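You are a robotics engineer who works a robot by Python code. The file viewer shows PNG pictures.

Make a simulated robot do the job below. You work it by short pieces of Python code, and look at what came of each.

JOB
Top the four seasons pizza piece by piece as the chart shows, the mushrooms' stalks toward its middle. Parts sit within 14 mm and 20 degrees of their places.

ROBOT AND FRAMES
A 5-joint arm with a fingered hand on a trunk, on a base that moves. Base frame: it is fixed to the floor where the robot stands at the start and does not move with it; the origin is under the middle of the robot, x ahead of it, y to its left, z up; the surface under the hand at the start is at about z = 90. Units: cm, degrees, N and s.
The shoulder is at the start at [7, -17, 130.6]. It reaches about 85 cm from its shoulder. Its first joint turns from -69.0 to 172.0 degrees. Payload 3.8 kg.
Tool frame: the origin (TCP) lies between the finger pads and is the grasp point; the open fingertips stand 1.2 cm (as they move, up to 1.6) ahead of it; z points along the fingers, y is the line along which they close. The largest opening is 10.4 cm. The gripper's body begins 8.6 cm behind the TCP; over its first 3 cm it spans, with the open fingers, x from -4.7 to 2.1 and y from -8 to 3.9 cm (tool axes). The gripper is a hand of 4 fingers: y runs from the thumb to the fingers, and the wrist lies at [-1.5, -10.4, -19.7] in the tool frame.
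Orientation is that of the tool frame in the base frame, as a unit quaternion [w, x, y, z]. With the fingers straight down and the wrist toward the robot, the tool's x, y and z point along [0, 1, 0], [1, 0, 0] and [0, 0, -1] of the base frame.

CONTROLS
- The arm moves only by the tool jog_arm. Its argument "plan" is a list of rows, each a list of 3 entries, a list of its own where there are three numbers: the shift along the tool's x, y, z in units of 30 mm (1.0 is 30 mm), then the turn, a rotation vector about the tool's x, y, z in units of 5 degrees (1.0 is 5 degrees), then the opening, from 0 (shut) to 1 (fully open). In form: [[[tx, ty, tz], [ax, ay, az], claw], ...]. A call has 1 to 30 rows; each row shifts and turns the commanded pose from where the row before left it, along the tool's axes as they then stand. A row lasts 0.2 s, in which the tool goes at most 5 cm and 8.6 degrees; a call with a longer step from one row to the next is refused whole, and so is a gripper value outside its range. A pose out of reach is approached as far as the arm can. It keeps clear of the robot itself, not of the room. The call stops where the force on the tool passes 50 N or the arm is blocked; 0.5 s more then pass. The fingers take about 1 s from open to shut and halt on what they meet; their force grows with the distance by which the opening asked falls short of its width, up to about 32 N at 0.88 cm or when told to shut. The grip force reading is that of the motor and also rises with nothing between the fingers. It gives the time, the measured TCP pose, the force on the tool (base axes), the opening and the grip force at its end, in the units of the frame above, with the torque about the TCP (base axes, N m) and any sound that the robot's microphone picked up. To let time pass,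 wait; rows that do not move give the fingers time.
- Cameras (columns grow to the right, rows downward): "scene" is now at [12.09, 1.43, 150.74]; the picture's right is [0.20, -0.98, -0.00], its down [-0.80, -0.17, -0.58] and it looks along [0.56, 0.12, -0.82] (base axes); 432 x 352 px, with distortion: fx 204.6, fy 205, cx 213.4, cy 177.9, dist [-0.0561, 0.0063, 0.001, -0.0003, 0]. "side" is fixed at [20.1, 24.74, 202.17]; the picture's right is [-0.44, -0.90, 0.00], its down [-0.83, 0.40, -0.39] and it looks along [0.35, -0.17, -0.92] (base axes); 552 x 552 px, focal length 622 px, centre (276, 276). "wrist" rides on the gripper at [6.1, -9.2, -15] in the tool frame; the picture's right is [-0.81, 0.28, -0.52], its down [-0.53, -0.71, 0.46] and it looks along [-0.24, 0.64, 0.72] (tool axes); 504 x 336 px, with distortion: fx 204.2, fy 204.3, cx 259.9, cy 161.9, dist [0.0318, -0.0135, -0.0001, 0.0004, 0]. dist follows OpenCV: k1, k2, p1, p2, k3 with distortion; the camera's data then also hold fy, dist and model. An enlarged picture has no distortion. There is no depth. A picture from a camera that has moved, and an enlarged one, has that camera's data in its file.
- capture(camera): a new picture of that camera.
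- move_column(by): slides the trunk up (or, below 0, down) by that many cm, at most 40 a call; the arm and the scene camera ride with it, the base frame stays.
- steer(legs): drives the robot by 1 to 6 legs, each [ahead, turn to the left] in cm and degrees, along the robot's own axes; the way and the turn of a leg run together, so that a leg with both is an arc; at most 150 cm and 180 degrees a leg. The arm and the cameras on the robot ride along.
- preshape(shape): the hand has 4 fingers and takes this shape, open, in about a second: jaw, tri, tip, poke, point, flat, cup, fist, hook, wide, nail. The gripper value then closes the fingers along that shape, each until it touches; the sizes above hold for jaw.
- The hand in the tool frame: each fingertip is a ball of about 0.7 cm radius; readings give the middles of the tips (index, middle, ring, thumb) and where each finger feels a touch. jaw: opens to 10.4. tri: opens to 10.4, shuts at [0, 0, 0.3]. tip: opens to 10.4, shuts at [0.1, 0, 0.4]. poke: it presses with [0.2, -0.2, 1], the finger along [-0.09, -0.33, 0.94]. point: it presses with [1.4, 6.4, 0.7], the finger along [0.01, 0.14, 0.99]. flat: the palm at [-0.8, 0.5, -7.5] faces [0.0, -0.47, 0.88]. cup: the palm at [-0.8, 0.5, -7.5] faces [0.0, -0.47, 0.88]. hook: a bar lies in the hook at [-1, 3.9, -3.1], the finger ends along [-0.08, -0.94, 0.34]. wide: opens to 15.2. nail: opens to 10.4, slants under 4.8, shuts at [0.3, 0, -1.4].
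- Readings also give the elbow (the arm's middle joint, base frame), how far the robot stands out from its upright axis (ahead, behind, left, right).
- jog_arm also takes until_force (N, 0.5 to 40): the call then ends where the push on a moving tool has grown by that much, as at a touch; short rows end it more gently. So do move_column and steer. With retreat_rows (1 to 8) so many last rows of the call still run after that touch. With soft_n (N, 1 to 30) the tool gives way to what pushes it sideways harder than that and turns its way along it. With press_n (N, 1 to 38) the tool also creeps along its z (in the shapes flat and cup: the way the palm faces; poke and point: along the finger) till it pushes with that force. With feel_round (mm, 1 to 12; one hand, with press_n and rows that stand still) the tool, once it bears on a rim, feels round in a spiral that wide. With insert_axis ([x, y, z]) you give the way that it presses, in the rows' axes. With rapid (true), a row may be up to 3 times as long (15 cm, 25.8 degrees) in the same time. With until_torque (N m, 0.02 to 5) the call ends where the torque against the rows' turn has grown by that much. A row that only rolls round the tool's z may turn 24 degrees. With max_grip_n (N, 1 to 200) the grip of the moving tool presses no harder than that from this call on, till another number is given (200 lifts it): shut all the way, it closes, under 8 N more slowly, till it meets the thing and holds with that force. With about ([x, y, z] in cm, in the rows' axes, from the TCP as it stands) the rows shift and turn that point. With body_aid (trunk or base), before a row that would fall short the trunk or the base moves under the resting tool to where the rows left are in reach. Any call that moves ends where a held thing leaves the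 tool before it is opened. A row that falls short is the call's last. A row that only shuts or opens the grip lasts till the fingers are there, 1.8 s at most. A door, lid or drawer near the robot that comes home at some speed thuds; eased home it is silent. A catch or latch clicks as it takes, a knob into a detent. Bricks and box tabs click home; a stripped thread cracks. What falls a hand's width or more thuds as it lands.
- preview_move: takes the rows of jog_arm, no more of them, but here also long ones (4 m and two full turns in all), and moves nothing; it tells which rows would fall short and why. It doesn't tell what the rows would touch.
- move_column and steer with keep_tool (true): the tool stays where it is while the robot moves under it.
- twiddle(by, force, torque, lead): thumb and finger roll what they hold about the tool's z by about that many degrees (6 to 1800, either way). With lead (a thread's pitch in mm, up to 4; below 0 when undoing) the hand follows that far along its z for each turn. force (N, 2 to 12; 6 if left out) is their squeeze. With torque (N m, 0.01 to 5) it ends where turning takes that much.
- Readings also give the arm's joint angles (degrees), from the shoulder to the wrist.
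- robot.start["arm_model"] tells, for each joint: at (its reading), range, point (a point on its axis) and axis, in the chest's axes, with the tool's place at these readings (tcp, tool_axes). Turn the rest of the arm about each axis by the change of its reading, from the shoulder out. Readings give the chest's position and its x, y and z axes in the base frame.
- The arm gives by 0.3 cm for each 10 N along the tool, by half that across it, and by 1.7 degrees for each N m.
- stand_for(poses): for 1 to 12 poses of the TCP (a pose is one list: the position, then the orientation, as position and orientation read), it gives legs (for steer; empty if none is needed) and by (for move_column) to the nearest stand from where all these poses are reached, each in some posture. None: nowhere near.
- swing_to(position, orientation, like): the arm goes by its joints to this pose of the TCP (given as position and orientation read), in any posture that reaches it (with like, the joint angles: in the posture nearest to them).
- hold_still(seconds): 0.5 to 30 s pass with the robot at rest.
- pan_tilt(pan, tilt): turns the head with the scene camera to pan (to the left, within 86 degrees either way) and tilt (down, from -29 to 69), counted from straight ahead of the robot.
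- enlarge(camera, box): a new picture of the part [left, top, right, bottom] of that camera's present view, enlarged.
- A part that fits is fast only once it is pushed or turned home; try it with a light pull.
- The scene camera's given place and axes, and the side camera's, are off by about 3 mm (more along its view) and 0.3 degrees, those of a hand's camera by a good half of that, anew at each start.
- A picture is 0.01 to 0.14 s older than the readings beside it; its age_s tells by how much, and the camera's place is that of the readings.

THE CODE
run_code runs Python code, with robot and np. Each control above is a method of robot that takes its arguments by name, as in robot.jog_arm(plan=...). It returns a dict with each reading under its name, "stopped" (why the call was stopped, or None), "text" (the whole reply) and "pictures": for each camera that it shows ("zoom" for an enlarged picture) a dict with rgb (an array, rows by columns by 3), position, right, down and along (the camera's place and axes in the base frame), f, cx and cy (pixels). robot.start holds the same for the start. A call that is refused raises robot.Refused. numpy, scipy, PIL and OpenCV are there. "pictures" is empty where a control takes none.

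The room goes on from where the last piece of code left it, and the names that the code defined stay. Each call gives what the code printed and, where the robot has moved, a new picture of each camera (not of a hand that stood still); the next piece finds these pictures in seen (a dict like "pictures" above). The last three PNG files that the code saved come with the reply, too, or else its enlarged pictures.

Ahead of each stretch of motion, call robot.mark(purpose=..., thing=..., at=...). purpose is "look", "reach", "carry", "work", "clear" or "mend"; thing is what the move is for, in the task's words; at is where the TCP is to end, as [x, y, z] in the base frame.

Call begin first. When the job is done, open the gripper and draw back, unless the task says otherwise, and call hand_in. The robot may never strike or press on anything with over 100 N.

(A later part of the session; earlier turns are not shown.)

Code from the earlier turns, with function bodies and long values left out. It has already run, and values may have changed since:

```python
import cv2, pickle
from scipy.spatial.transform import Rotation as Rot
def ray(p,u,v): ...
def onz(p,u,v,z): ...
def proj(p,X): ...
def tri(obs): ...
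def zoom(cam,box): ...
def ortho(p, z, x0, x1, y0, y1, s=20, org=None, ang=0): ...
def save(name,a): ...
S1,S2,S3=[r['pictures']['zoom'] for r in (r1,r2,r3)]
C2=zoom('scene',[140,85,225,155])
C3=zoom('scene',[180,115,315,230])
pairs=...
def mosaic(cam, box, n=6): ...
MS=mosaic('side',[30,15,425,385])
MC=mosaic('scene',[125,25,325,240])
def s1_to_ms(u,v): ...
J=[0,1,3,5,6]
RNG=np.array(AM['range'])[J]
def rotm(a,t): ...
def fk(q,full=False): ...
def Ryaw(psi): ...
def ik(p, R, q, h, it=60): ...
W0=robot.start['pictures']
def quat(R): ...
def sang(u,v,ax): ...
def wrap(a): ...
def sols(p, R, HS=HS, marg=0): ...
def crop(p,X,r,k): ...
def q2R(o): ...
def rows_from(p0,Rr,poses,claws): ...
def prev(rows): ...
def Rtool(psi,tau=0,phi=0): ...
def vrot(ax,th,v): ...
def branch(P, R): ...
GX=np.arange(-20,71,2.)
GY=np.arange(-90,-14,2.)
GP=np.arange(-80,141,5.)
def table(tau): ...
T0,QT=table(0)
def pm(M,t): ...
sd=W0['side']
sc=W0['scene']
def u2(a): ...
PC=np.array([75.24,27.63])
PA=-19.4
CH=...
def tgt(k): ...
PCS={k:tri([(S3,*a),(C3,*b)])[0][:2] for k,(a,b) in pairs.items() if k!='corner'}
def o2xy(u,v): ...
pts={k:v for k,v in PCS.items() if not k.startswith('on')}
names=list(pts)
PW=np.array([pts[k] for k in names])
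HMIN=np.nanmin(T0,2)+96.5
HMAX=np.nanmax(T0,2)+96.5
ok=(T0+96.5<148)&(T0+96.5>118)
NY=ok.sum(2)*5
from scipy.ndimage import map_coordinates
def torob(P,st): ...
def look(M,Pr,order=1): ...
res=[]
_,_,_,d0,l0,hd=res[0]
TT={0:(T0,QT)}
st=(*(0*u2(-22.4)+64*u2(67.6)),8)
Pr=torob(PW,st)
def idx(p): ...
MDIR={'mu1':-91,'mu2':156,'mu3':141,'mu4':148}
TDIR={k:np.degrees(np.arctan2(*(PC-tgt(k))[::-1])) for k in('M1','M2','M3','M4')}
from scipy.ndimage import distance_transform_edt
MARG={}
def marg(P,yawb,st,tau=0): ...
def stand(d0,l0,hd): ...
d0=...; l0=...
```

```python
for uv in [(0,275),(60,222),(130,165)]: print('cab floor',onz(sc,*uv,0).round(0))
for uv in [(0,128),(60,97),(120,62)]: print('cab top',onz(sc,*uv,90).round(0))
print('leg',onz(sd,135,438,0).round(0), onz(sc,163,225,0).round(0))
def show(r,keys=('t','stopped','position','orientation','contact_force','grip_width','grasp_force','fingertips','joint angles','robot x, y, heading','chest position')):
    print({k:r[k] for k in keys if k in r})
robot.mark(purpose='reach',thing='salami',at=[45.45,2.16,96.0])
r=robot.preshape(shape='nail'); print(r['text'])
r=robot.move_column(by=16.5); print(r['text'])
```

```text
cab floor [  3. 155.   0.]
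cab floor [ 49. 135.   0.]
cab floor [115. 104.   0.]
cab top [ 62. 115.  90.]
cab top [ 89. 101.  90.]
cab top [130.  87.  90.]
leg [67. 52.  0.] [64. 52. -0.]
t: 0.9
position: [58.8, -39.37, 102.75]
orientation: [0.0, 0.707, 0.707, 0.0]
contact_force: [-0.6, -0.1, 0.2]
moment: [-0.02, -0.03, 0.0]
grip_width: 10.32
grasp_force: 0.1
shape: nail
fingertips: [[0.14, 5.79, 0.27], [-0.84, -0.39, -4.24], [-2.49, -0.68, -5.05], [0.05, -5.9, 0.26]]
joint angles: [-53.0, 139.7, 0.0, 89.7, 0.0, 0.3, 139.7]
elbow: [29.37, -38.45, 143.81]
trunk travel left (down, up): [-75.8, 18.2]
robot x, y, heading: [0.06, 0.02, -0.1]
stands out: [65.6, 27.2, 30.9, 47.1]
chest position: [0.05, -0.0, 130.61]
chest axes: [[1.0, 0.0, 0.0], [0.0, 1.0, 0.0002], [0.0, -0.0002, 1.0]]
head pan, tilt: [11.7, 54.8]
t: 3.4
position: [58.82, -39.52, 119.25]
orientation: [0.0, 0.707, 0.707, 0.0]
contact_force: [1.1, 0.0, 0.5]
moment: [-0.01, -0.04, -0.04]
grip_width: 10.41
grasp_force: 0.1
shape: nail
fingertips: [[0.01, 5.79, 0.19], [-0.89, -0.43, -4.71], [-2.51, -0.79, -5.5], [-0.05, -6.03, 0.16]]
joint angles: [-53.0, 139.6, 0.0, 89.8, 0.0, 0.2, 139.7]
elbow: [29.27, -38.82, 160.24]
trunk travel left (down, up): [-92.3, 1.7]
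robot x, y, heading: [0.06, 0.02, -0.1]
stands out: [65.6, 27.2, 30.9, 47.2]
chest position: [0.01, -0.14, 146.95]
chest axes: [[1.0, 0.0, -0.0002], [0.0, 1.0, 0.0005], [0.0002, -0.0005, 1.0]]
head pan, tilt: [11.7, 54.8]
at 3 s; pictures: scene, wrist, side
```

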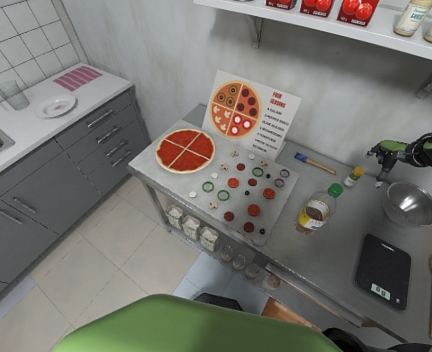

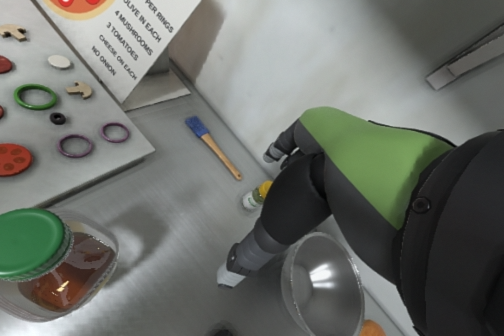

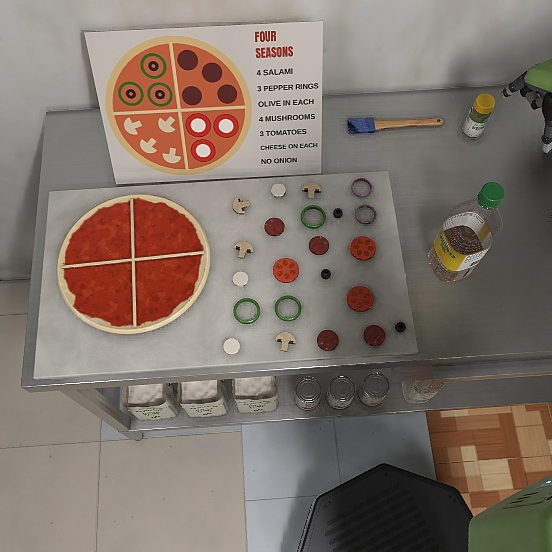

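```python
sc1=seen['scene']; WR=[(dict(seen['wrist']),r)]
dv=np.r_[u2(-22.4),0]; lv=np.r_[u2(67.6),0]
# shelf front edge: a horizontal line along the table; ray hits for assumed depths
for uv in [(195,3),(320,30),(431,57)]:
    o,d=ray(sc1,*uv)
    print(uv,[ (dd,round((o+d*(dd-o@dv)/(d@dv))[2],1),round((o+d*(dd-o@dv)/(d@dv))@lv,1)) for dd in (70,75,80,85,98)])
o,d=ray(sc1,256,47); print('bracket foot',o+d*(98-o@dv)/(d@dv))
print('wall/table',[round(onz(sd,*uv,90)@dv,1) for uv in [(50,111),(400,88)]])
print('bracket tri',tri([(sc1,256,47),(sc,264,0)]))
z=zoom('scene',[180,0,432,200])
```

```text
(195, 3) [(70, np.float64(149.7), np.float64(52.6)), (75, np.float64(148.2), np.float64(56.5)), (80, np.float64(146.7), np.float64(60.4)), (85, np.float64(145.2), np.float64(64.4)), (98, np.float64(141.4), np.float64(74.6))]
(320, 30) [(70, np.float64(149.7), np.float64(15.8)), (75, np.float64(148.2), np.float64(16.7)), (80, np.float64(146.8), np.float64(17.5)), (85, np.float64(145.3), np.float64(18.3)), (98, np.float64(141.5), np.float64(20.5))]
(431, 57) [(70, np.float64(150.2), np.float64(-7.1)), (75, np.float64(148.8), np.float64(-8.2)), (80, np.float64(147.3), np.float64(-9.3)), (85, np.float64(145.9), np.float64(-10.3)), (98, np.float64(142.2), np.float64(-13.2))]
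bracket foot [107.11337929   2.70619296 130.3369077 ]
wall/table [np.float64(99.6), np.float64(101.0)]
bracket tri (array([108.50184494,   2.54750233, 129.79386226]), [np.float64(0.1781198971080023), np.float64(0.17811989710800305)])
at 3 s; pictures: 084_zoom.png
```

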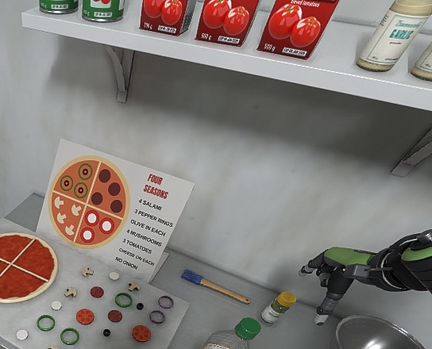

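```python
M0=MARG[0].max(2)
rn=[k for k in names if not k.startswith(('mu','M'))]; PWr=np.array([pts[k] for k in rn])
res=[]
for d0 in (-2,-1,0,1,2,3):
  for l0 in range(56,72,1):
    for hd in range(-6,24,1):
        m=look(M0,torob(PWr,stand(d0,l0,hd))); i=np.argsort(m)[:4]
        res.append((round(m[i].mean(),2),d0,l0,hd,[(rn[j],round(float(m[j]),1)) for j in i]))
res.sort(reverse=True)
for x in res[:12]: print(x)
for s_ in [(1,65,5),(2,65,5),(2,64,6),(1,63,8),(2,66,4)]: print([x for x in res if x[1:4]==s_])
```

```text
(np.float64(3.87), 3, 70, 2, [('ch3', 2.1), ('ol1', 4.0), ('sa3', 4.4), ('P2', 5.0)])
(np.float64(3.85), 3, 71, 1, [('ch3', 2.2), ('ol1', 3.6), ('ch1', 4.6), ('sa3', 4.9)])
(np.float64(3.84), 3, 69, 3, [('ch3', 2.0), ('sa3', 3.9), ('ol1', 4.4), ('P2', 5.1)])
(np.float64(3.82), 3, 70, 3, [('ch3', 2.0), ('ol1', 4.1), ('sa3', 4.2), ('ch1', 5.0)])
(np.float64(3.8), 3, 70, 1, [('ch3', 2.0), ('ol1', 4.1), ('P2', 4.2), ('sa3', 4.8)])
(np.float64(3.78), 3, 68, 4, [('ch3', 2.0), ('sa3', 3.3), ('ol1', 4.8), ('ol3', 5.0)])
(np.float64(3.76), 3, 69, 2, [('ch3', 2.0), ('sa3', 4.1), ('P2', 4.3), ('ol1', 4.6)])
(np.float64(3.75), 2, 69, 4, [('ch3', 2.1), ('ol1', 4.0), ('sa3', 4.2), ('ch1', 4.7)])
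(np.float64(3.75), 2, 69, 3, [('ch3', 2.1), ('ol1', 4.0), ('sa3', 4.4), ('P2', 4.6)])
(np.float64(3.75), 0, 67, 5, [('ch3', 2.5), ('ol1', 3.8), ('ch1', 4.3), ('P2', 4.4)])
(np.float64(3.74), 3, 69, 4, [('ch3', 2.0), ('sa3', 3.7), ('ol1', 4.4), ('ol3', 4.8)])
(np.float64(3.73), 3, 71, 2, [('ch3', 2.1), ('ol1', 3.6), ('sa3', 4.5), ('ch1', 4.6)])
[(np.float64(3.18), 1, 65, 5, [('ch3', 2.3), ('P2', 2.9), ('sa3', 3.1), ('P1', 4.5)])]
[(np.float64(3.14), 2, 65, 5, [('ch3', 2.0), ('sa3', 2.4), ('P2', 3.2), ('P1', 4.9)])]
[(np.float64(3.03), 2, 64, 6, [('ch3', 2.0), ('sa3', 2.0), ('P2', 3.3), ('pe3', 4.8)])]
[(np.float64(3.16), 1, 63, 8, [('ch3', 2.0), ('sa3', 2.0), ('P2', 3.9), ('pe3', 4.7)])]
[(np.float64(3.25), 2, 66, 4, [('ch3', 2.0), ('sa3', 3.1), ('P2', 3.2), ('P1', 4.7)])]
at 3 s; pictures: none, as the robot has not moved
```

```python
stT=stand(2,67,4); cur=r['robot x, y, heading']
dx=np.array(stT[:2])-cur[:2]; a=np.degrees(np.arctan2(dx[1],dx[0]))
legs=[[0,float(a-cur[2])],[float(np.linalg.norm(dx)),0],[0,float(4-a)]]
print(stT,legs)
robot.mark(purpose='reach',thing='salami',at=[45.45,2.16,96.0])
r=robot.steer(legs=legs); print(r['text'])
```

```text
(np.float64(27.380807282693), np.float64(61.182443499324435), 4) [[0, 66.0300408119912], [66.98709581244812, 0], [0, -61.930040811991205]]
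t: 13.1
position: [88.83, 25.54, 119.25]
orientation: [0.0, 0.688, 0.725, 0.0]
contact_force: [-0.6, -0.1, 0.6]
moment: [0.02, -0.01, 0.01]
grip_width: 10.41
grasp_force: 0.0
shape: nail
fingertips: [[0.01, 5.79, 0.19], [-0.89, -0.43, -4.71], [-2.51, -0.79, -5.5], [-0.05, -6.03, 0.16]]
joint angles: [-53.0, 139.7, 0.0, 89.8, 0.0, 0.3, 139.7]
elbow: [59.65, 24.63, 160.15]
trunk travel left (down, up): [-92.3, 1.7]
robot x, y, heading: [27.84, 61.85, 3.1]
stands out: [65.6, 27.2, 30.9, 47.2]
chest position: [27.94, 61.78, 147.01]
chest axes: [[0.9986, 0.0523, 0.0002], [-0.0523, 0.9986, 0.0005], [-0.0002, -0.0005, 1.0]]
head pan, tilt: [11.7, 54.8]
at 13 s; pictures: scene, wrist, side
```

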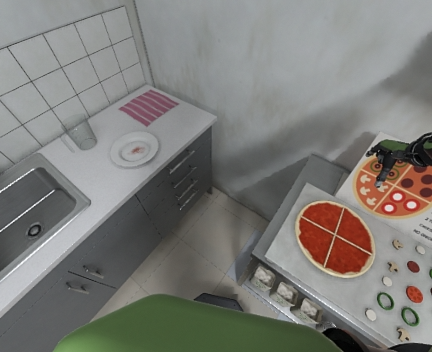

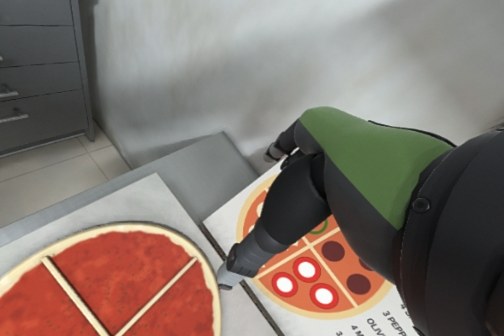

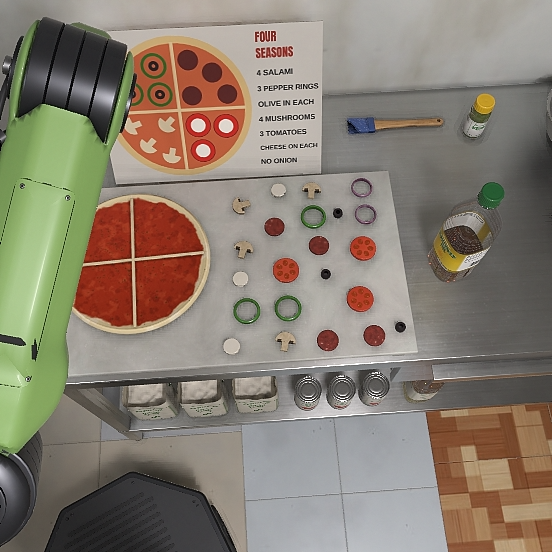

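```python
WR.append((dict(seen['wrist']),r))
Wz2=zoom('wrist',[0,150,280,336])
robot.mark(purpose='look',thing='pizza and toppings',at=r['position'])
r=robot.pan_tilt(pan=-52,tilt=52); show(r)
SC2=robot.capture(camera='scene')['pictures']['scene']
print({a:b for a,b in SC2.items() if a!='rgb'})
print(proj(SC2,[[75,27.6,96],[42,-10,96],[77,-3,96],[52,18,96]]))
```

```text
{'t': 14.9, 'stopped': None, 'position': [88.86, 25.57, 119.26], 'orientation': [0.0, 0.688, 0.725, 0.0], 'contact_force': [-0.3, 0.3, 0.0], 'grip_width': 10.41, 'grasp_force': 0.0, 'fingertips': [[0.01, 5.79, 0.19], [-0.89, -0.43, -4.71], [-2.51, -0.79, -5.5], [-0.05, -6.03, 0.16]], 'joint angles': [-53.0, 139.7, 0.0, 89.8, 0.0, 0.3, 139.7], 'robot x, y, heading': [27.84, 61.85, 3.1], 'chest position': [27.98, 61.82, 147.01]}
{'position': array([ 37.89,  56.44, 167.59]), 'right': array([-7.553e-01, -6.553e-01, -1.000e-04]), 'down': array([-0.516 ,  0.5949, -0.6163]), 'along': array([ 0.4039, -0.4654, -0.7875]), 'f': 204.6, 'cx': 213.4, 'cy': 177.9, 'fy': 205.0, 'dist': array([-0.0561,  0.0063,  0.001 , -0.0003,  0.    ]), 'model': 'radial', 'age_s': 0.044}
[[191.40310207 196.78323988]
 [305.32228998 183.57997438]
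 [232.6709131  154.4894014 ]
 [250.47407632 213.61370982]]
at 15 s; pictures: scene, wrist, side, 087_zoom.png
```

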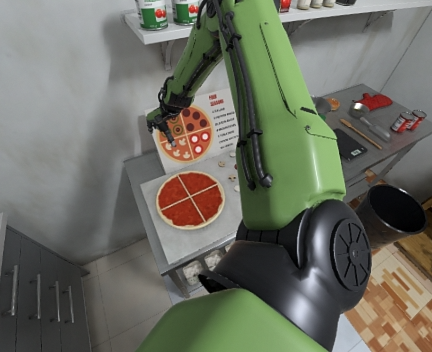

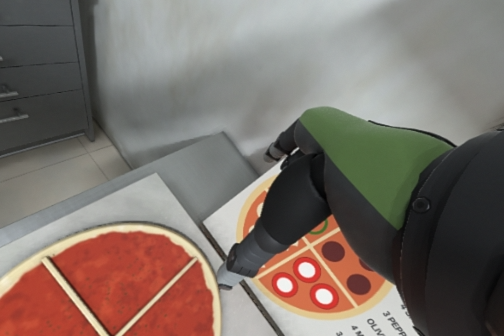

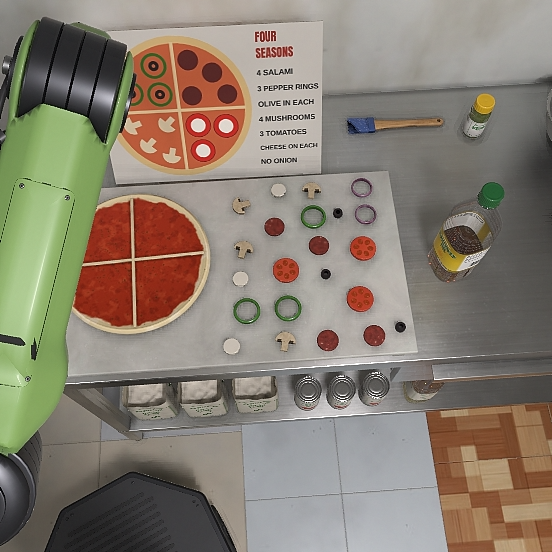

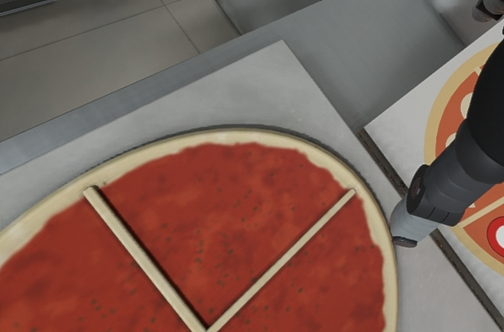

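```python
from scipy.optimize import least_squares
from scipy.ndimage import gaussian_filter1d
RAD={'sa':1.95,'to':2.5,'pe':2.46,'ol':0.95,'ch':1.5,'on':2.12,'mu':1.9}
THK={'sa':0.5,'to':0.7,'pe':0.85,'ol':1.35,'ch':0.7,'on':0.8,'mu':0.8}
ZB=95.2
def sample(p,X):
    sh=X.shape[:-1]; uv=proj(p,X.reshape(-1,3)).astype(np.float32).reshape(sh+(2,))
    return cv2.remap(p['rgb'].astype(np.float32),uv[...,0]-.5,uv[...,1]-.5,cv2.INTER_LINEAR,borderValue=(np.nan,)*3)
def fitdisc(p,kind,c,zb=None,search=(0.9,0.35,0.2),dbg=False):
    zb=ZB if zb is None else zb
    R,t=RAD[kind],THK[kind]; te=t*(0.3 if kind=='ol' else 0.6 if kind in('pe','on') else 0.9); zm=zb+t/2
    c=np.array(c[:2],float); th=np.radians(np.arange(0,360,5)); U=np.stack([np.cos(th),np.sin(th)],1)
    for w in search:
        v=np.r_[c,zm]-p['position']; sl=v[:2]/-v[2]
        Rr=R+np.abs(U@sl)*te/2
        if kind=='ol': Rr=np.sqrt(R*R+(0.62*(U@sl))**2)
        ds=np.arange(-w-.1,w+.1,0.02)
        XY=c+U[:,None,:]*(Rr[:,None]+ds[None])[...,None]
        I=sample(p,np.concatenate([XY,np.full(XY.shape[:2]+(1,),zm)],-1))
        r_,g_,b_=I[...,0],I[...,1],I[...,2]; s=r_+g_+b_+30
        F={'sa':(r_-g_)/s,'to':(r_-b_)/s,'pe':(g_-b_)/s*1.0+(g_-r_)/s,'on':(r_+b_-2*g_)/s,'ol':-s/300,'ch':s/300}[kind]
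        G=-gaussian_filter1d(F,2.5,axis=1,order=1); G=G[:,5:-5]; good=~np.isnan(G).any(1); G=np.nan_to_num(G)
        i=G.argmax(1); st=G.max(1); e=ds[5:-5][i]; good&=st>0.35*np.percentile(st,75)
        if good.sum()<20: return None
        f=least_squares(lambda x:U[good]@x[:2]+x[2]-e[good],[0,0,0],loss='cauchy',f_scale=0.04)
        c=c+f.x[:2]
    inl=np.abs(f.fun)<0.08
    return dict(c=c,dr=f.x[2],n=int(inl.sum()),z=zm,uv=proj(p,[*c,zm])[0])
RP=[k for k in PCS if not k.startswith('mu')]
views={'side':MS,'scene0':MC,'w0':W0['wrist'],'w1':WR[0][0]}
OBS={}
for vn,p in views.items():
    for k in RP:
        uv=proj(p,[*PCS[k],95.7])[0]; H,W=p['rgb'].shape[:2]
        if not(10<uv[0]<W-10 and 10<uv[1]<H-10): continue
        f=fitdisc(p,k[:2],PCS[k])
        if f: OBS[vn,k]=f; print(vn,k,(f['c']-PCS[k]).round(2),round(f['dr'],2),f['n'])
```

```text
side ch1 [ 0.36 -0.42] -0.15 59
side ch2 [ 0.21 -0.29] -0.11 68
side ch3 [ 0.18 -0.21] -0.08 72
side sa1 [ 0.18 -0.32] -0.04 72
side sa2 [ 0.17 -0.35] -0.04 72
side sa3 [ 0.19 -0.25] -0.04 72
side sa4 [ 0.11 -0.29] -0.04 72
side to1 [ 0.17 -0.31] -0.08 70
side to2 [ 0.07 -0.3 ] -0.08 70
side to3 [ 0.15 -0.33] -0.08 68
side pe1 [ 0.16 -0.38] -0.06 72
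side pe2 [ 0.19 -0.21] -0.06 72
side pe3 [ 0.12 -0.22] -0.06 72
side ol1 [ 0.17 -0.27] 0.1 65
side ol2 [ 0.11 -0.21] 0.06 61
side ol3 [ 0.09 -0.28] 0.03 67
side on1 [-0.07 -0.29] -0.06 72
side on2 [ 0.05 -0.27] -0.06 72
scene0 ch1 [0.23 0.08] -0.18 32
scene0 ch2 [0.07 0.2 ] -0.18 39
scene0 ch3 [0.05 0.25] -0.19 55
scene0 sa1 [-0.09  0.12] -0.09 72
scene0 sa2 [-0.04  0.07] -0.08 72
scene0 sa3 [0.01 0.14] -0.06 71
scene0 sa4 [-0.03  0.08] -0.05 72
scene0 to1 [-0.05  0.1 ] -0.11 72
scene0 to2 [-0.09  0.11] -0.11 72
scene0 to3 [0.   0.05] -0.1 70
scene0 pe1 [-0.06  0.07] -0.07 72
scene0 pe2 [-0.06  0.18] -0.07 72
scene0 pe3 [-0.08  0.17] -0.07 72
scene0 ol1 [0.01 0.07] 0.02 50
scene0 ol2 [-0.06  0.11] 0.03 53
scene0 ol3 [-0.06  0.01] 0.05 62
scene0 on1 [-0.27  0.18] -0.07 71
scene0 on2 [-0.12  0.17] -0.06 72
w0 ol1 [0.47 0.36] 0.19 45
w0 on1 [0.28 0.7 ] -0.06 61
w0 on2 [0.3  0.83] -0.03 63
w1 ch1 [0.63 0.9 ] -0.09 39
w1 to2 [-0.04  0.52] -0.14 41
w1 pe1 [0.14 0.51] -0.09 65
w1 ol1 [0.08 0.35] 0.05 51
w1 on1 [-0.14  0.36] -0.09 56
w1 on2 [-0.02  0.47] -0.05 55
at 15 s; pictures: none, as the robot has not moved
```

```python
RAD.update(sa=1.91,to=2.42,pe=2.40,ch=1.42,on=2.06,ol=0.99)
Mz=mosaic('scene',[150,160,230,232]); save('c.png',Mz['rgb'])
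def camfix(p,e):
    # e: shift (cam axes, cm), rotation (cam axes, deg)
    B=np.array([p['right'],p['down'],p['along']]).T
    Bn=B@Rot.from_rotvec(np.radians(e[3:])).as_matrix(); q=dict(p)
    q.update(position=np.array(p['position'])+B@e[:3],right=Bn[:,0],down=Bn[:,1],along=Bn[:,2]); return q
def strip(p): return {k:v for k,v in p.items() if k!='rgb'}
BA=[]  # (camera kind, picture id, camera, feature, uv, sigma_cm)
for (vn,k),f in OBS.items():
    if f['n']>=45 and not(k[:2]=='ch' and vn!='side'):
        BA.append(({'side':'side','scene0':'scene'}.get(vn,'wrist'),vn,strip(views[vn]),k,f['uv'],0.04 if k[:2] in('sa','to','pe','on') else 0.1))
def o2uv(p,u,v): return proj(p,[95-v/18,45-u/18,95.9])[0]
for k,a,b in [('Xc',(317,351),(305,355)),('Xt',(396,125),(387,129)),('Xr',(542,431),(532,434)),('Xb',(237,574),(229,579)),('Xl',(91,270),(83,275)),('Br',(1266,423),(1257,437))]:
    BA.append(('side','side',strip(MS),k,o2uv(MS,*a),0.08)); BA.append(('scene','scene0',strip(MC),k,o2uv(MC,*b),0.1))
BA.append(('side','side',strip(S2),'Bl',np.array([13,50.]),0.1)); BA.append(('scene','scene0',strip(C2),'Bl',np.array([184,36.]),0.2))
for k,uv in [('Xl',(87,188)),('Xt',(353,190)),('Bl',(283,40))]: BA.append(('wrist','w2',strip(Wz2),k,np.array(uv,float),0.1))
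BA.append(('wrist','w0',strip(W0['wrist']),'Br',np.array([172,91.]),0.15)); BA.append(('wrist','w1',strip(WR[0][0]),'Br',np.array([155,149.]),0.2))
```

```text
at 15 s; pictures: c.png
```

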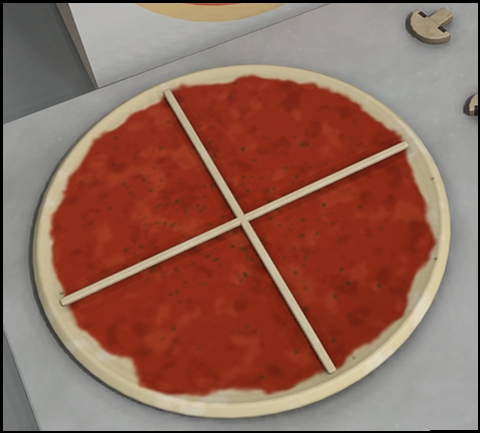

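```python
for k,uv in [('Xc',(242,219)),('Xt',(167,91)),('Xr',(407,145)),('Xb',(332,372)),('Xl',(62,302))]: BA.append(('scene','scene2',strip(Mz),k,np.array(uv,float),0.1))
def solveBA(BA,zprior=None,verbose=True):
    feats=sorted({b[3] for b in BA}); pics=sorted({b[1] for b in BA if b[0]!='side'})
    x0=[0]*18+[ZB,ZB+1.1]
    for k in feats:
        b=[b for b in BA if b[3]==k][0]; x0+=list(onz(b[2],*b[4],95.6)[:2])
    x0+=[0]*(6*len(pics)); x0=np.array(x0,float); nf=20+2*len(feats)
    ci={'side':0,'scene':6,'wrist':12}
    def X(x,k):
        i=20+2*feats.index(k); kk=k[:2]
        z=x[19] if k[0]=='X' else x[18] if k[0]=='B' else x[18]+THK[kk]/2
        return np.array([x[i],x[i+1],z])
    def res(x):
        out=[]; cache={}
        for kind,pid,p,k,uv,s in BA:
            if id(p) not in cache:
                e=x[ci[kind]:ci[kind]+6].copy()
                if kind!='side': j=nf+6*pics.index(pid); e+=x[j:j+6]
                cache[id(p)]=camfix(p,e)
            q=cache[id(p)]; P=X(x,k); d=(P-q['position'])@q['along']
            out+=list((proj(q,P)[0]-uv)*d/q['f']/s)
        sg=np.array([.25,.25,.4,.25,.25,.25]); out+=list(x[0:6]/sg)+list(x[6:12]/sg)+list(x[12:18]/(sg*.55))
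        out+=list(x[nf:]/np.tile([.04,.04,.04,.06,.06,.06],len(pics)))
        if zprior: out.append((x[18]-zprior[0])/zprior[1])
        return np.array(out)
    f=least_squares(res,x0,loss='soft_l1',f_scale=2); x=f.x
    cov=np.linalg.inv(f.jac.T@f.jac); sd_=np.sqrt(np.diag(cov))
    if verbose:
        print('cost',round(f.cost,1),len(f.fun),'zb',x[18].round(2),sd_[18].round(2),'zx',x[19].round(2))
        for c,i in ci.items(): print(c,x[i:i+6].round(2),sd_[i:i+6].round(2))
        print('xy sd',sd_[20:24].round(2))
    return {c:x[i:i+6] for c,i in ci.items()},{k:X(x,k) for k in feats},x[18],x[19]
CE,FP,zb,zx=solveBA(BA)
for k,v in FP.items(): print(k,v.round(2))
```

```text
cost 18.2 176 zb 95.7 0.19 zx 96.61
side [-0.08 -0.03 -0.2  -0.02 -0.07  0.03] [0.22 0.21 0.24 0.11 0.11 0.09]
scene [ 0.03 -0.09 -0.13  0.22  0.1   0.11] [0.16 0.17 0.19 0.12 0.11 0.11]
wrist [ 0.05  0.04  0.23  0.06  0.04 -0.03] [0.12 0.11 0.18 0.12 0.12 0.11]
xy sd [0.17 0.15 0.15 0.13]
Bl [97.05 37.22 95.7 ]
Br [ 71.62 -25.27  95.7 ]
Xb [62.91 32.04 96.61]
Xc [75.29 27.66 96.61]
Xl [79.76 40.09 96.61]
Xr [70.83 15.21 96.61]
Xt [87.74 23.24 96.61]
ch1 [77.18 -3.49 96.05]
ch2 [63.23 11.21 96.05]
ch3 [52.15 18.06 96.05]
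ol1 [ 67.35 -11.56  96.37]
ol2 [56.99 -3.34 96.37]
ol3 [ 41.94 -10.53  96.37]
on1 [ 70.35 -18.51  96.1 ]
on2 [ 64.82 -16.24  96.1 ]
pe1 [68.77 -6.88 96.12]
pe2 [56.92 12.83 96.12]
pe3 [54.1   5.88 96.12]
sa1 [70.19  0.78 95.95]
sa2 [62.9  -5.06 95.95]
sa3 [45.57  2.23 95.95]
sa4 [42.73 -5.67 95.95]
to1 [61.02  2.88 96.05]
to2 [ 58.65 -12.24  96.05]
to3 [49.93 -6.77 96.05]
at 15 s; pictures: none, as the robot has not moved
```

```python
ZB=95.65
for k in RP: PCS[k]=FP[k][:2].copy()
PC=FP['Xc'][:2].copy(); v=FP['Xt']-FP['Xb']; w=FP['Xl']-FP['Xr']
PA=(np.degrees(np.arctan2(v[1],v[0]))+np.degrees(np.arctan2(w[1],w[0]))-90)/2; print(PC,PA)
class St: pass
G=St(); G.log=[]; G.cor=np.zeros(3)
def Rz(a): return rotm([0,0,1],np.radians(a))
def upd(r):
    G.r=r; G.p=np.array(r['position']); G.R=q2R(r['orientation']); G.q=np.array(r['joint angles'])[J]
    G.st=np.array(r['robot x, y, heading']); G.h=148.7-r['trunk travel left (down, up)'][1]
    G.C=np.array(r['chest position']); G.CA=np.array(r['chest axes']).T
    G.log.append({k:v for k,v in r.items() if k not in('pictures','text')}); return r
def frame():
    return np.array([G.st[0],G.st[1],G.h]),Rz(G.st[2])
def ikpos(pc,Rd,q,qref=None,wq=0.15,it=40,wo=(1,1,1)):
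    q=np.array(q,float); qref=q.copy() if qref is None else qref; lo,hi=RNG[:,0]+1.5,RNG[:,1]-1.5
    for _ in range(it):
        pp,RR,pts_,axs=fk(q,True); Wo=np.diag(wo)@RR.T
        over=np.maximum(q-hi+2,0)+np.minimum(q-lo-2,0)
        e=np.r_[3*(pc-pp),Wo@Rot.from_matrix(Rd@RR.T).as_rotvec(),wq*np.radians(qref-q),-3*np.radians(over)]
        Jm=np.vstack([3*np.cross(axs,pp-pts_).T,Wo@axs.T,wq*np.eye(5),3*np.diag((over!=0)*1.)])
        d=np.linalg.lstsq(Jm,e,rcond=None)[0]; m=np.abs(d).max()
        if m>0.15: d*=0.15/m
        q=q+np.degrees(d)
        if m<1e-5: break
    return q
def ang(R):
    # yaw, tau, phi of a tool orientation
    y=R[:,1]; psi=np.degrees(np.arctan2(y[1],y[0])); M=Ryaw(psi).T@R
    phi=np.degrees(np.arcsin(-y[2])); tau=np.degrees(np.arctan2(-R[2,0]*-1,1e-9+ -R[2,2]))
    return np.round([psi,tau,phi],1)
def options(P,st=None,tau=0,step=5,hmax=148.5):
    st=G.st if st is None else st; pr=torob(P,st); out=[]
    for psi in np.arange(-80,145,step):
        s=[x for x in sols([*pr,P[2]],Rtool(psi+.01,tau),np.arange(108,hmax+.01,.5),2.5) if x[0][1]>55]
        if s: q,h,E=max(s,key=lambda x:x[1]); out.append((psi+st[2],h,q))
    return out
upd(r); print(G.h,G.C,frame(), fk(G.q)[0], frame()[0]+frame()[1]@fk(G.q)[0],G.p)
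for k in ('sa1','sa2','sa3','sa4'): print(k,' '.join(f'{a:.0f}:{h:.1f}' for a,h,q in options([*PCS[k],96.3])))
for k in ('S1','S2','S3','S4'): print(k,' '.join(f'{a:.0f}:{h:.1f}' for a,h,q in options([*tgt(k),97.0])))
print(ang(Rtool(20,8,3)))
```

```text
[75.29164682 27.66495919] -19.642696054863016
147.0 [ 27.98  61.82 147.01] (array([ 27.84,  61.85, 147.  ]), array([[ 0.99853667, -0.05407881,  0.        ],
       [ 0.05407881,  0.99853667,  0.        ],
       [ 0.        ,  0.        ,  1.        ]])) [ 58.79721023 -39.352602   -27.72646457] [ 88.67931253  25.73466716 119.27353543] [ 88.86  25.57 119.26]
sa1 -27:137.8 -22:137.4 -17:136.9 -12:136.4 -7:135.8 -2:135.2 3:134.4 8:133.5 13:132.4 18:131.3 23:129.9 28:128.5 33:126.8 38:124.9 43:122.8 48:120.2 53:116.7
sa2 -37:140.3 -32:140.0 -27:139.7 -22:139.4 -17:138.9 -12:138.2 -7:137.4 -2:136.5 3:135.5 8:134.2 13:132.9 18:131.3 23:129.6 28:127.6 33:125.3 38:122.5 43:118.4
sa3 18:147.7 23:146.7 28:145.7 33:144.7
sa4 -7:147.4 -2:146.1 3:144.9 8:143.5 13:142.2 18:140.8 23:139.3 28:137.9 33:136.4 38:135.0
S1 -12:133.6 -7:131.7 -2:130.2 3:128.9 8:127.8 13:126.6 18:125.5 23:124.3 28:123.0 33:121.5 38:119.8 43:117.8 48:115.2 53:111.5
S2 -12:134.6 -7:133.6 -2:132.7 3:132.0 8:131.3 13:130.7 18:129.9 23:129.2 28:128.3 33:127.3 38:126.2 43:125.0 48:123.7 53:122.2 58:120.4 63:118.5 68:116.2 73:113.1
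S3 -12:135.4 -7:134.4 -2:133.7 3:133.1 8:132.7 13:132.3 18:131.9 23:131.5 28:131.0 33:130.5 38:129.9 43:129.1 48:128.4 53:127.5 58:126.5 63:125.5 68:124.4 73:123.3 78:122.2 83:121.1 88:120.0 93:119.2 98:118.5 103:118.3 108:118.6 113:119.4 118:120.7 123:122.3
S4 -17:137.4 -12:136.8 -7:136.4 -2:136.1 3:135.8 8:135.5 13:135.2 18:134.8 23:134.3 28:133.8 33:133.2 38:132.5 43:131.7 48:130.9 53:130.0 58:129.1 63:128.2 68:127.2 73:126.3 78:125.4 83:124.6 88:123.9 93:123.5 98:123.3 103:123.3 108:123.7
[20.4  8.   3. ]
at 15 s; pictures: none, as the robot has not moved
```

```python
from scipy.spatial.transform import Slerp
def tochest(P,h=None):
    o,Rb=frame(); o=o.copy()
    if h is not None: o[2]=h
    return Rb.T@(np.array(P,float)-o)
def final_q(P,yaw,h=None,tau=0,keep='tau'):
    # joints for TCP at P, fingertips level (phi=0); yaw (keep='tau') or tau (keep='yaw') gives way
    pc=tochest(P,h); psi=yaw-G.st[2]
    s=[x for x in sols([pc[0],pc[1],0],Rtool(psi+.01,tau),np.arange(8,58,.5)) if x[0][1]>55]
    q=min(s,key=lambda x:abs(x[1]+pc[2]))[0] if s else G.q
    def res(q):
        pp,RR=fk(q); y=RR[:,1]; a=np.degrees(np.arctan2(y[1],y[0])); t=np.degrees(np.arctan2(RR[2,0],-RR[2,2]))
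        wy,wt=(0.02,0.3) if keep=='tau' else (0.3,0.02) if keep=='yaw' else (.1,.1)
        return np.r_[10*(pp-pc),np.degrees(np.arcsin(y[2]))*1.0,wy*wrap(a-psi),wt*(t-tau)]
    return least_squares(res,np.clip(q,RNG[:,0]+2.1,RNG[:,1]-2.1),bounds=(RNG[:,0]+2,RNG[:,1]-2)).x
def curve(q0,p1,R1,q1,k0,k1,n=60,p0=None,bow=None):
    pa,Ra=fk(q0); pa=pa if p0 is None else p0
    t=np.linspace(0,1,n)[:,None]; up=np.array([0,0,1.]); b1=pa+up*k0; b2=p1+up*k1
    if k0==0: b1=pa+(b2-pa)/3
    if k1==0: b2=p1+(b1-p1)/3
    P=(1-t)**3*pa+3*t*(1-t)**2*b1+3*t*t*(1-t)*b2+t**3*p1
    D=np.linalg.norm(p1[:2]-pa[:2])
    s=np.linalg.norm(P[:,:2]-pa[:2],axis=1)/D if D>3 else t[:,0]
    s=np.clip(s,0,1)
    if bow is not None: P=P+np.array(bow)*(4*s*(1-s))[:,None]
    sl=Slerp([0,1],Rot.from_matrix([Ra,R1])); qs=[np.array(q0)]
    for i in range(1,n):
        qs.append(ikpos(P[i],sl(s[i]).as_matrix(),qs[-1],q0+(q1-q0)*s[i],wq=0.25))
    return np.array(qs)
def resample(qs,vmax=4.2,wmax=7.5,v0=1.0,v1=0.8,acc=1.3,jmax=11):
    F=[fk(q) for q in qs]
    ds=[max(np.linalg.norm(F[i+1][0]-F[i][0]),np.degrees(Rot.from_matrix(F[i][1].T@F[i+1][1]).magnitude())*vmax/wmax,np.abs(qs[i+1]-qs[i]).max()*vmax/jmax,1e-6) for i in range(len(qs)-1)]
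    S=np.r_[0,np.cumsum(ds)]; L=S[-1]
    for n in range(1,200):
        k=np.arange(n); v=np.minimum(np.minimum(v0+acc*k,v1+acc*k[::-1]),vmax)
        if v.sum()>=L: break
    sv=np.cumsum(v)*L/v.sum()
    return np.stack([np.interp(sv,S,qs[:,j]) for j in range(5)],1)
def mkrows(qr,claws):
    p0,Ra=fk(G.q if G.qc is None else G.qc)
    if np.isscalar(claws): claws=[claws]*len(qr)
    return rows_from(p0,Ra,[fk(q) for q in qr],claws)
def world(q):
    o,Rb=frame(); p,R=fk(q); return o+Rb@p,Rb@R
def desc(qr,every=1):
    for q in list(qr[::every])+[qr[-1]]:
        p,R=world(q); print(p.round(1),ang(R),q.round(0))
G.qc=None
qg=final_q([*PCS['sa3'],96.3],21); print(qg,world(qg)[0],ang(world(qg)[1]))
ph=tochest([*PCS['sa3'],101.0]); qh=ikpos(ph,fk(qg)[1],qg,qg,wq=.25)
qs=curve(G.q,ph,fk(qh)[1],qh,0,9); qr=resample(qs); desc(qr,2)
rows=mkrows(qr,np.interp(np.arange(len(qr)),[0,len(qr)*0.6],[1,0.46])); print(len(rows)); print(robot.preview_move(plan=rows)['text'])
```

```text
[-58.58130737  69.74290189  58.01308142  43.75290554  54.39067875] [45.57429464  2.22577232 96.29998808] [21.6  0.  -0. ]
[ 87.8  25.3 119.1] [3.8 0.6 0.1] [-52. 138.  91.   1. 137.]
[ 83.2  22.7 118.1] [ 8.6  5.4 -1.5] [-47. 123.  93.   6. 122.]
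[ 78.4  20.1 117. ] [16.5 15.4 -0.8] [-46. 112.  85.  27. 112.]
[ 72.1  16.7 115.4] [23.8 24.  -0.6] [-48. 105.  74.  49. 104.]
[ 65.1  12.9 113.4] [28.2 28.3 -3.1] [-52.  98.  64.  64.  95.]
[ 58.2   9.1 111. ] [29.9 27.6 -5.5] [-56.  91.  56.  73.  84.]
[ 51.4   5.4 107.9] [29.9 22.2 -6. ] [-59.  84.  50.  75.  74.]
[ 46.3   2.6 103.4] [28.  13.  -3.5] [-62.  77.  49.  68.  63.]
[ 45.6   2.2 101. ] [26.3  8.7 -2.1] [-61.  75.  52.  60.  60.]
[ 45.6   2.2 101. ] [26.3  8.7 -2.1] [-61.  75.  52.  60.  60.]
17
every row is in reach
fingertips at the last pose, as now bent (base frame): [[50.8, 4.8, 101.0], [45.8, 0.5, 105.5], [46.3, -1.2, 106.0], [40.2, -0.4, 100.6]]
at 15 s; pictures: scene, wrist, side
```

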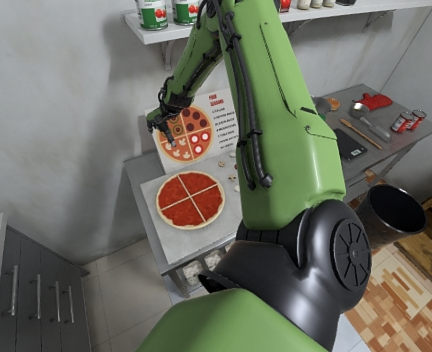

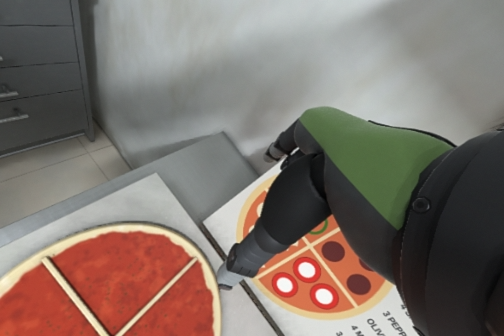

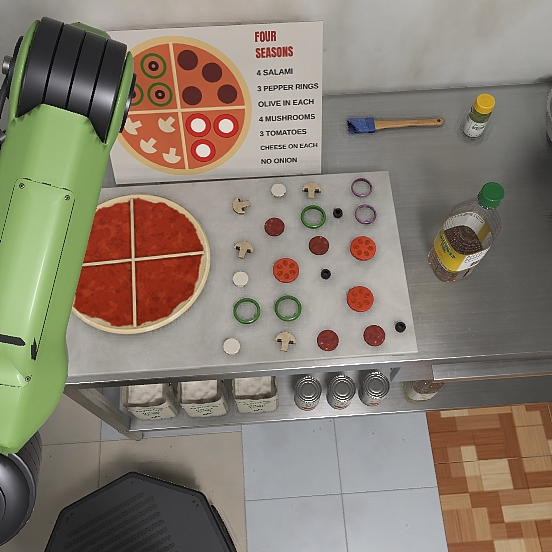

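```python
for s in np.linspace(0,1,7):
    q=G.q+(qh-G.q)*s; p,R=world(q); print(p.round(1),ang(R))
print()
ph=tochest([*PCS['sa3'],100.3]); qh=ikpos(ph,fk(qg)[1],qg,qg,wq=.25)
qs=curve(G.q,ph,fk(qh)[1],qh,0,2,bow=[0,0,-2.5]); qr=resample(qs); desc(qr,2)
```

```text
[ 88.7  25.7 119.3] [3.1 0.  0.1]
[ 84.7  19.1 116.4] [6.9 1.  3.6]
[ 79.2  13.2 113.2] [11.1  2.9  5.7]
[ 72.4   8.2 109.9] [15.6  5.2  6.1]
[ 64.3   4.5 106.6] [19.8  7.3  4.8]
[ 55.2   2.5 103.5] [23.4  8.6  1.9]
[ 45.6   2.2 101. ] [26.3  8.7 -2.1]

[ 87.9  25.3 118.8] [3.5 0.2 0.3] [-53. 138.  91.   0. 138.]
[ 83.5  22.9 116.2] [6.4 2.  0.9] [-51. 128.  94.   1. 127.]
[ 77.2  19.5 112.8] [12.9  8.9 -0.3] [-49. 111.  91.  13. 109.]
[ 70.8  16.  109.7] [19.4 16.   0.3] [-52. 101.  80.  32.  98.]
[ 64.1  12.3 106.9] [23.3 18.6 -0.8] [-55.  94.  72.  45.  88.]
[ 57.3   8.6 104.5] [25.4 17.6 -2.2] [-58.  87.  64.  53.  78.]
[ 50.5   4.9 102.4] [26.3 13.3 -2.7] [-60.  80.  57.  59.  68.]
[ 46.    2.5 100.8] [26.   8.7 -1.9] [-61.  75.  53.  59.  61.]
[ 45.6   2.2 100.3] [25.7  7.6 -1.7] [-61.  74.  53.  58.  59.]
at 15 s; pictures: none, as the robot has not moved
```

```python
def curve(q0,q1,k0,k1,n=50,arc=0.6,zmin=None):
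    q0=np.array(q0,float); q1=np.array(q1,float); pa=fk(q0)[0]; pb=fk(q1)[0]; qs=[q0]
    for t in np.linspace(0,1,n)[1:-1]:
        c1=0 if k0>0 else 1/3; c2=1 if k1>0 else 2/3
        s=3*t*(1-t)**2*c1+3*t*t*(1-t)*c2+t**3
        ql=q0+(q1-q0)*s; pl,Rl=fk(ql); ps=pa+(pb-pa)*s
        P=ps+arc*(pl-ps); P[2]=ps[2]+3*t*(1-t)**2*k0+3*t*t*(1-t)*k1
        qs.append(ikpos(P,Rl,qs[-1],ql,wq=0.25))
    return np.array(qs+[q1])
def above(qg,dz):
    p,R=fk(qg); return ikpos(p+[0,0,dz],R,qg,qg,wq=.25)
def run(qr,claws,check=True,**kw):
    rows=mkrows(qr,claws)
    if check:
        t=robot.preview_move(plan=rows)['text']
        if not t.startswith('every row'): raise RuntimeError(t)
    r=robot.jog_arm(plan=rows,**kw); upd(r)
    G.qc=None if r['stopped'] else np.array(qr[-1])
    return r
def brief(r=None):
    r=G.r if r is None else r
    print('t',r['t'],'stop',r['stopped'],'p',r['position'],'ang',ang(q2R(r['orientation'])),'F',r['contact_force'],'w',r['grip_width'],'gf',r['grasp_force'],'tips',r['fingertips'][0],r['fingertips'][3],'h',round(148.7-r['trunk travel left (down, up)'][1],1))
    for k in r:
        if k not in KNOWN: print('   ',k,r[k])
KNOWN=set(r.keys())|{'pictures','text'}
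qh=above(qg,4.0); qs=curve(G.q,qh,0,3); qr=resample(qs); desc(qr,3)
robot.mark(purpose='reach',thing='salami',at=[*PCS['sa3'],96.3])
r=run(qr,np.interp(np.arange(len(qr)),[0,len(qr)*0.6],[1,0.46])); print(r['text']); print(qr[-1],world(qr[-1])[0],ang(world(qr[-1])[1])); brief()
```

```text
[ 88.1  25.1 118.9] [3.6 0.2 0.5] [-53. 138.  90.   1. 138.]
[ 81.6  18.5 115.4] [9.9 4.6 3. ] [-52. 122.  85.  14. 119.]
[ 72.2  11.6 111.4] [18.7 12.8  4.8] [-55. 107.  72.  37. 102.]
[ 61.8   6.4 107.5] [24.1 15.5  3.2] [-59.  95.  61.  52.  86.]
[ 50.7   3.1 103.4] [26.4 12.4 -0.5] [-61.  82.  54.  60.  69.]
[ 45.6   2.2 100.3] [25.7  7.6 -1.7] [-61.  74.  53.  58.  59.]
[ 45.6   2.2 100.3] [25.7  7.6 -1.7] [-61.  74.  53.  58.  59.]
t: 18.4
position: [45.77, 2.33, 100.19]
orientation: [-0.045, 0.529, 0.846, 0.051]
contact_force: [0.2, -0.3, -1.1]
moment: [-0.02, 0.0, 0.01]
grip_width: 4.81
grasp_force: 0.1
shape: nail
fingertips: [[0.15, 3.08, -1.4], [-0.89, -0.43, -4.71], [-2.51, -0.79, -5.5], [0.11, -3.15, -1.42]]
joint angles: [-60.8, 74.3, 0.0, 52.6, 0.0, 58.3, 59.3]
elbow: [31.11, 12.19, 139.97]
joints allow a turn about the tool's z of: [0.0, 0.0]
trunk travel left (down, up): [-92.3, 1.7]
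robot x, y, heading: [27.84, 61.85, 3.1]
stands out: [27.2, 27.2, 30.9, 74.1]
chest position: [27.93, 61.83, 146.88]
chest axes: [[0.9986, 0.0525, 0.0001], [-0.0525, 0.9986, 0.0003], [-0.0001, -0.0003, 1.0]]
head pan, tilt: [-52.1, 51.9]
[-61.02001616  74.41191442  52.58209878  57.91874561  59.48206274] [ 45.57449567   2.22523689 100.29924024] [25.7  7.6 -1.7]
t 18.4 stop None p [45.77, 2.33, 100.19] ang [25.8  7.5 -2.2] F [0.2, -0.3, -1.1] w 4.81 gf 0.1 tips [0.15, 3.08, -1.4] [0.11, -3.15, -1.42] h 147.0
    joints allow a turn about the tool's z of [0.0, 0.0]
at 18 s; pictures: scene, wrist, side
```

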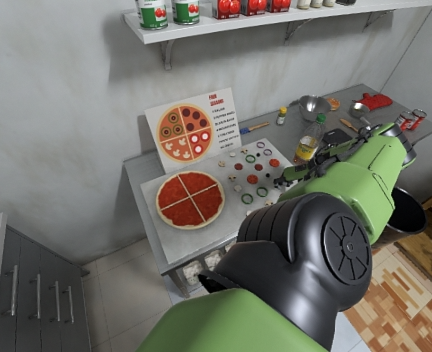

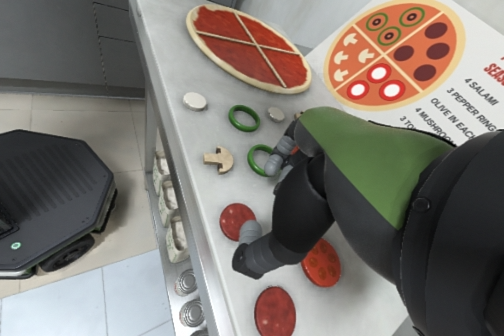

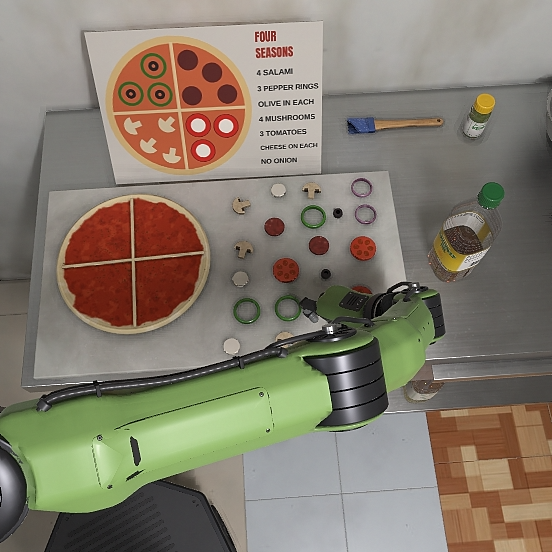

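```python
KNOWN|={"joints allow a turn about the tool's z of"}
Wa=zoom('wrist',[190,120,340,300]); Wb=zoom('wrist',[165,80,345,336])
w3=dict(seen['wrist'])
tips=G.p+np.array(G.r['fingertips'])@G.R.T
img=cv2.resize(Wa['rgb'],None,fx=2,fy=2,interpolation=cv2.INTER_CUBIC)
for t in tips[[0,3]]:
    u,v=proj(camfix(Wa,CE['wrist']),t)[0]*2; d=(t-Wa['position'])@Wa['along']
    cv2.circle(img,(int(u),int(v)),int(0.7*Wa['f']*2/d),(255,255,0),1)
save('c.png',img)
Sz=zoom('scene',[255,155,315,200]); Sd=zoom('side',[280,275,372,367])
save('c2.png',cv2.resize(Sz['rgb'],None,fx=2,fy=2,interpolation=cv2.INTER_CUBIC)); save('c3.png',Sd['rgb'])
for k in ('sa3','sa4','to3','pe2','pe3','ch3','ch2'):
    f=fitdisc(camfix(w3,CE['wrist']),k[:2],PCS[k])
    if f: print(k,(f['c']-PCS[k]).round(2),round(f['dr'],2),f['n'])
```

```text
sa3 [ 0.02 -0.06] -0.06 52
sa4 [-0.01 -0.08] -0.06 52
to3 [ 0.04 -0.17] -0.08 52
pe2 [ 0.14 -0.04] -0.07 60
pe3 [ 0.11 -0.1 ] -0.03 40
ch3 [0.31 0.24] -0.18 46
ch2 [0.64 0.22] -0.1 35
at 18 s; pictures: c.png, c2.png, c3.png
```

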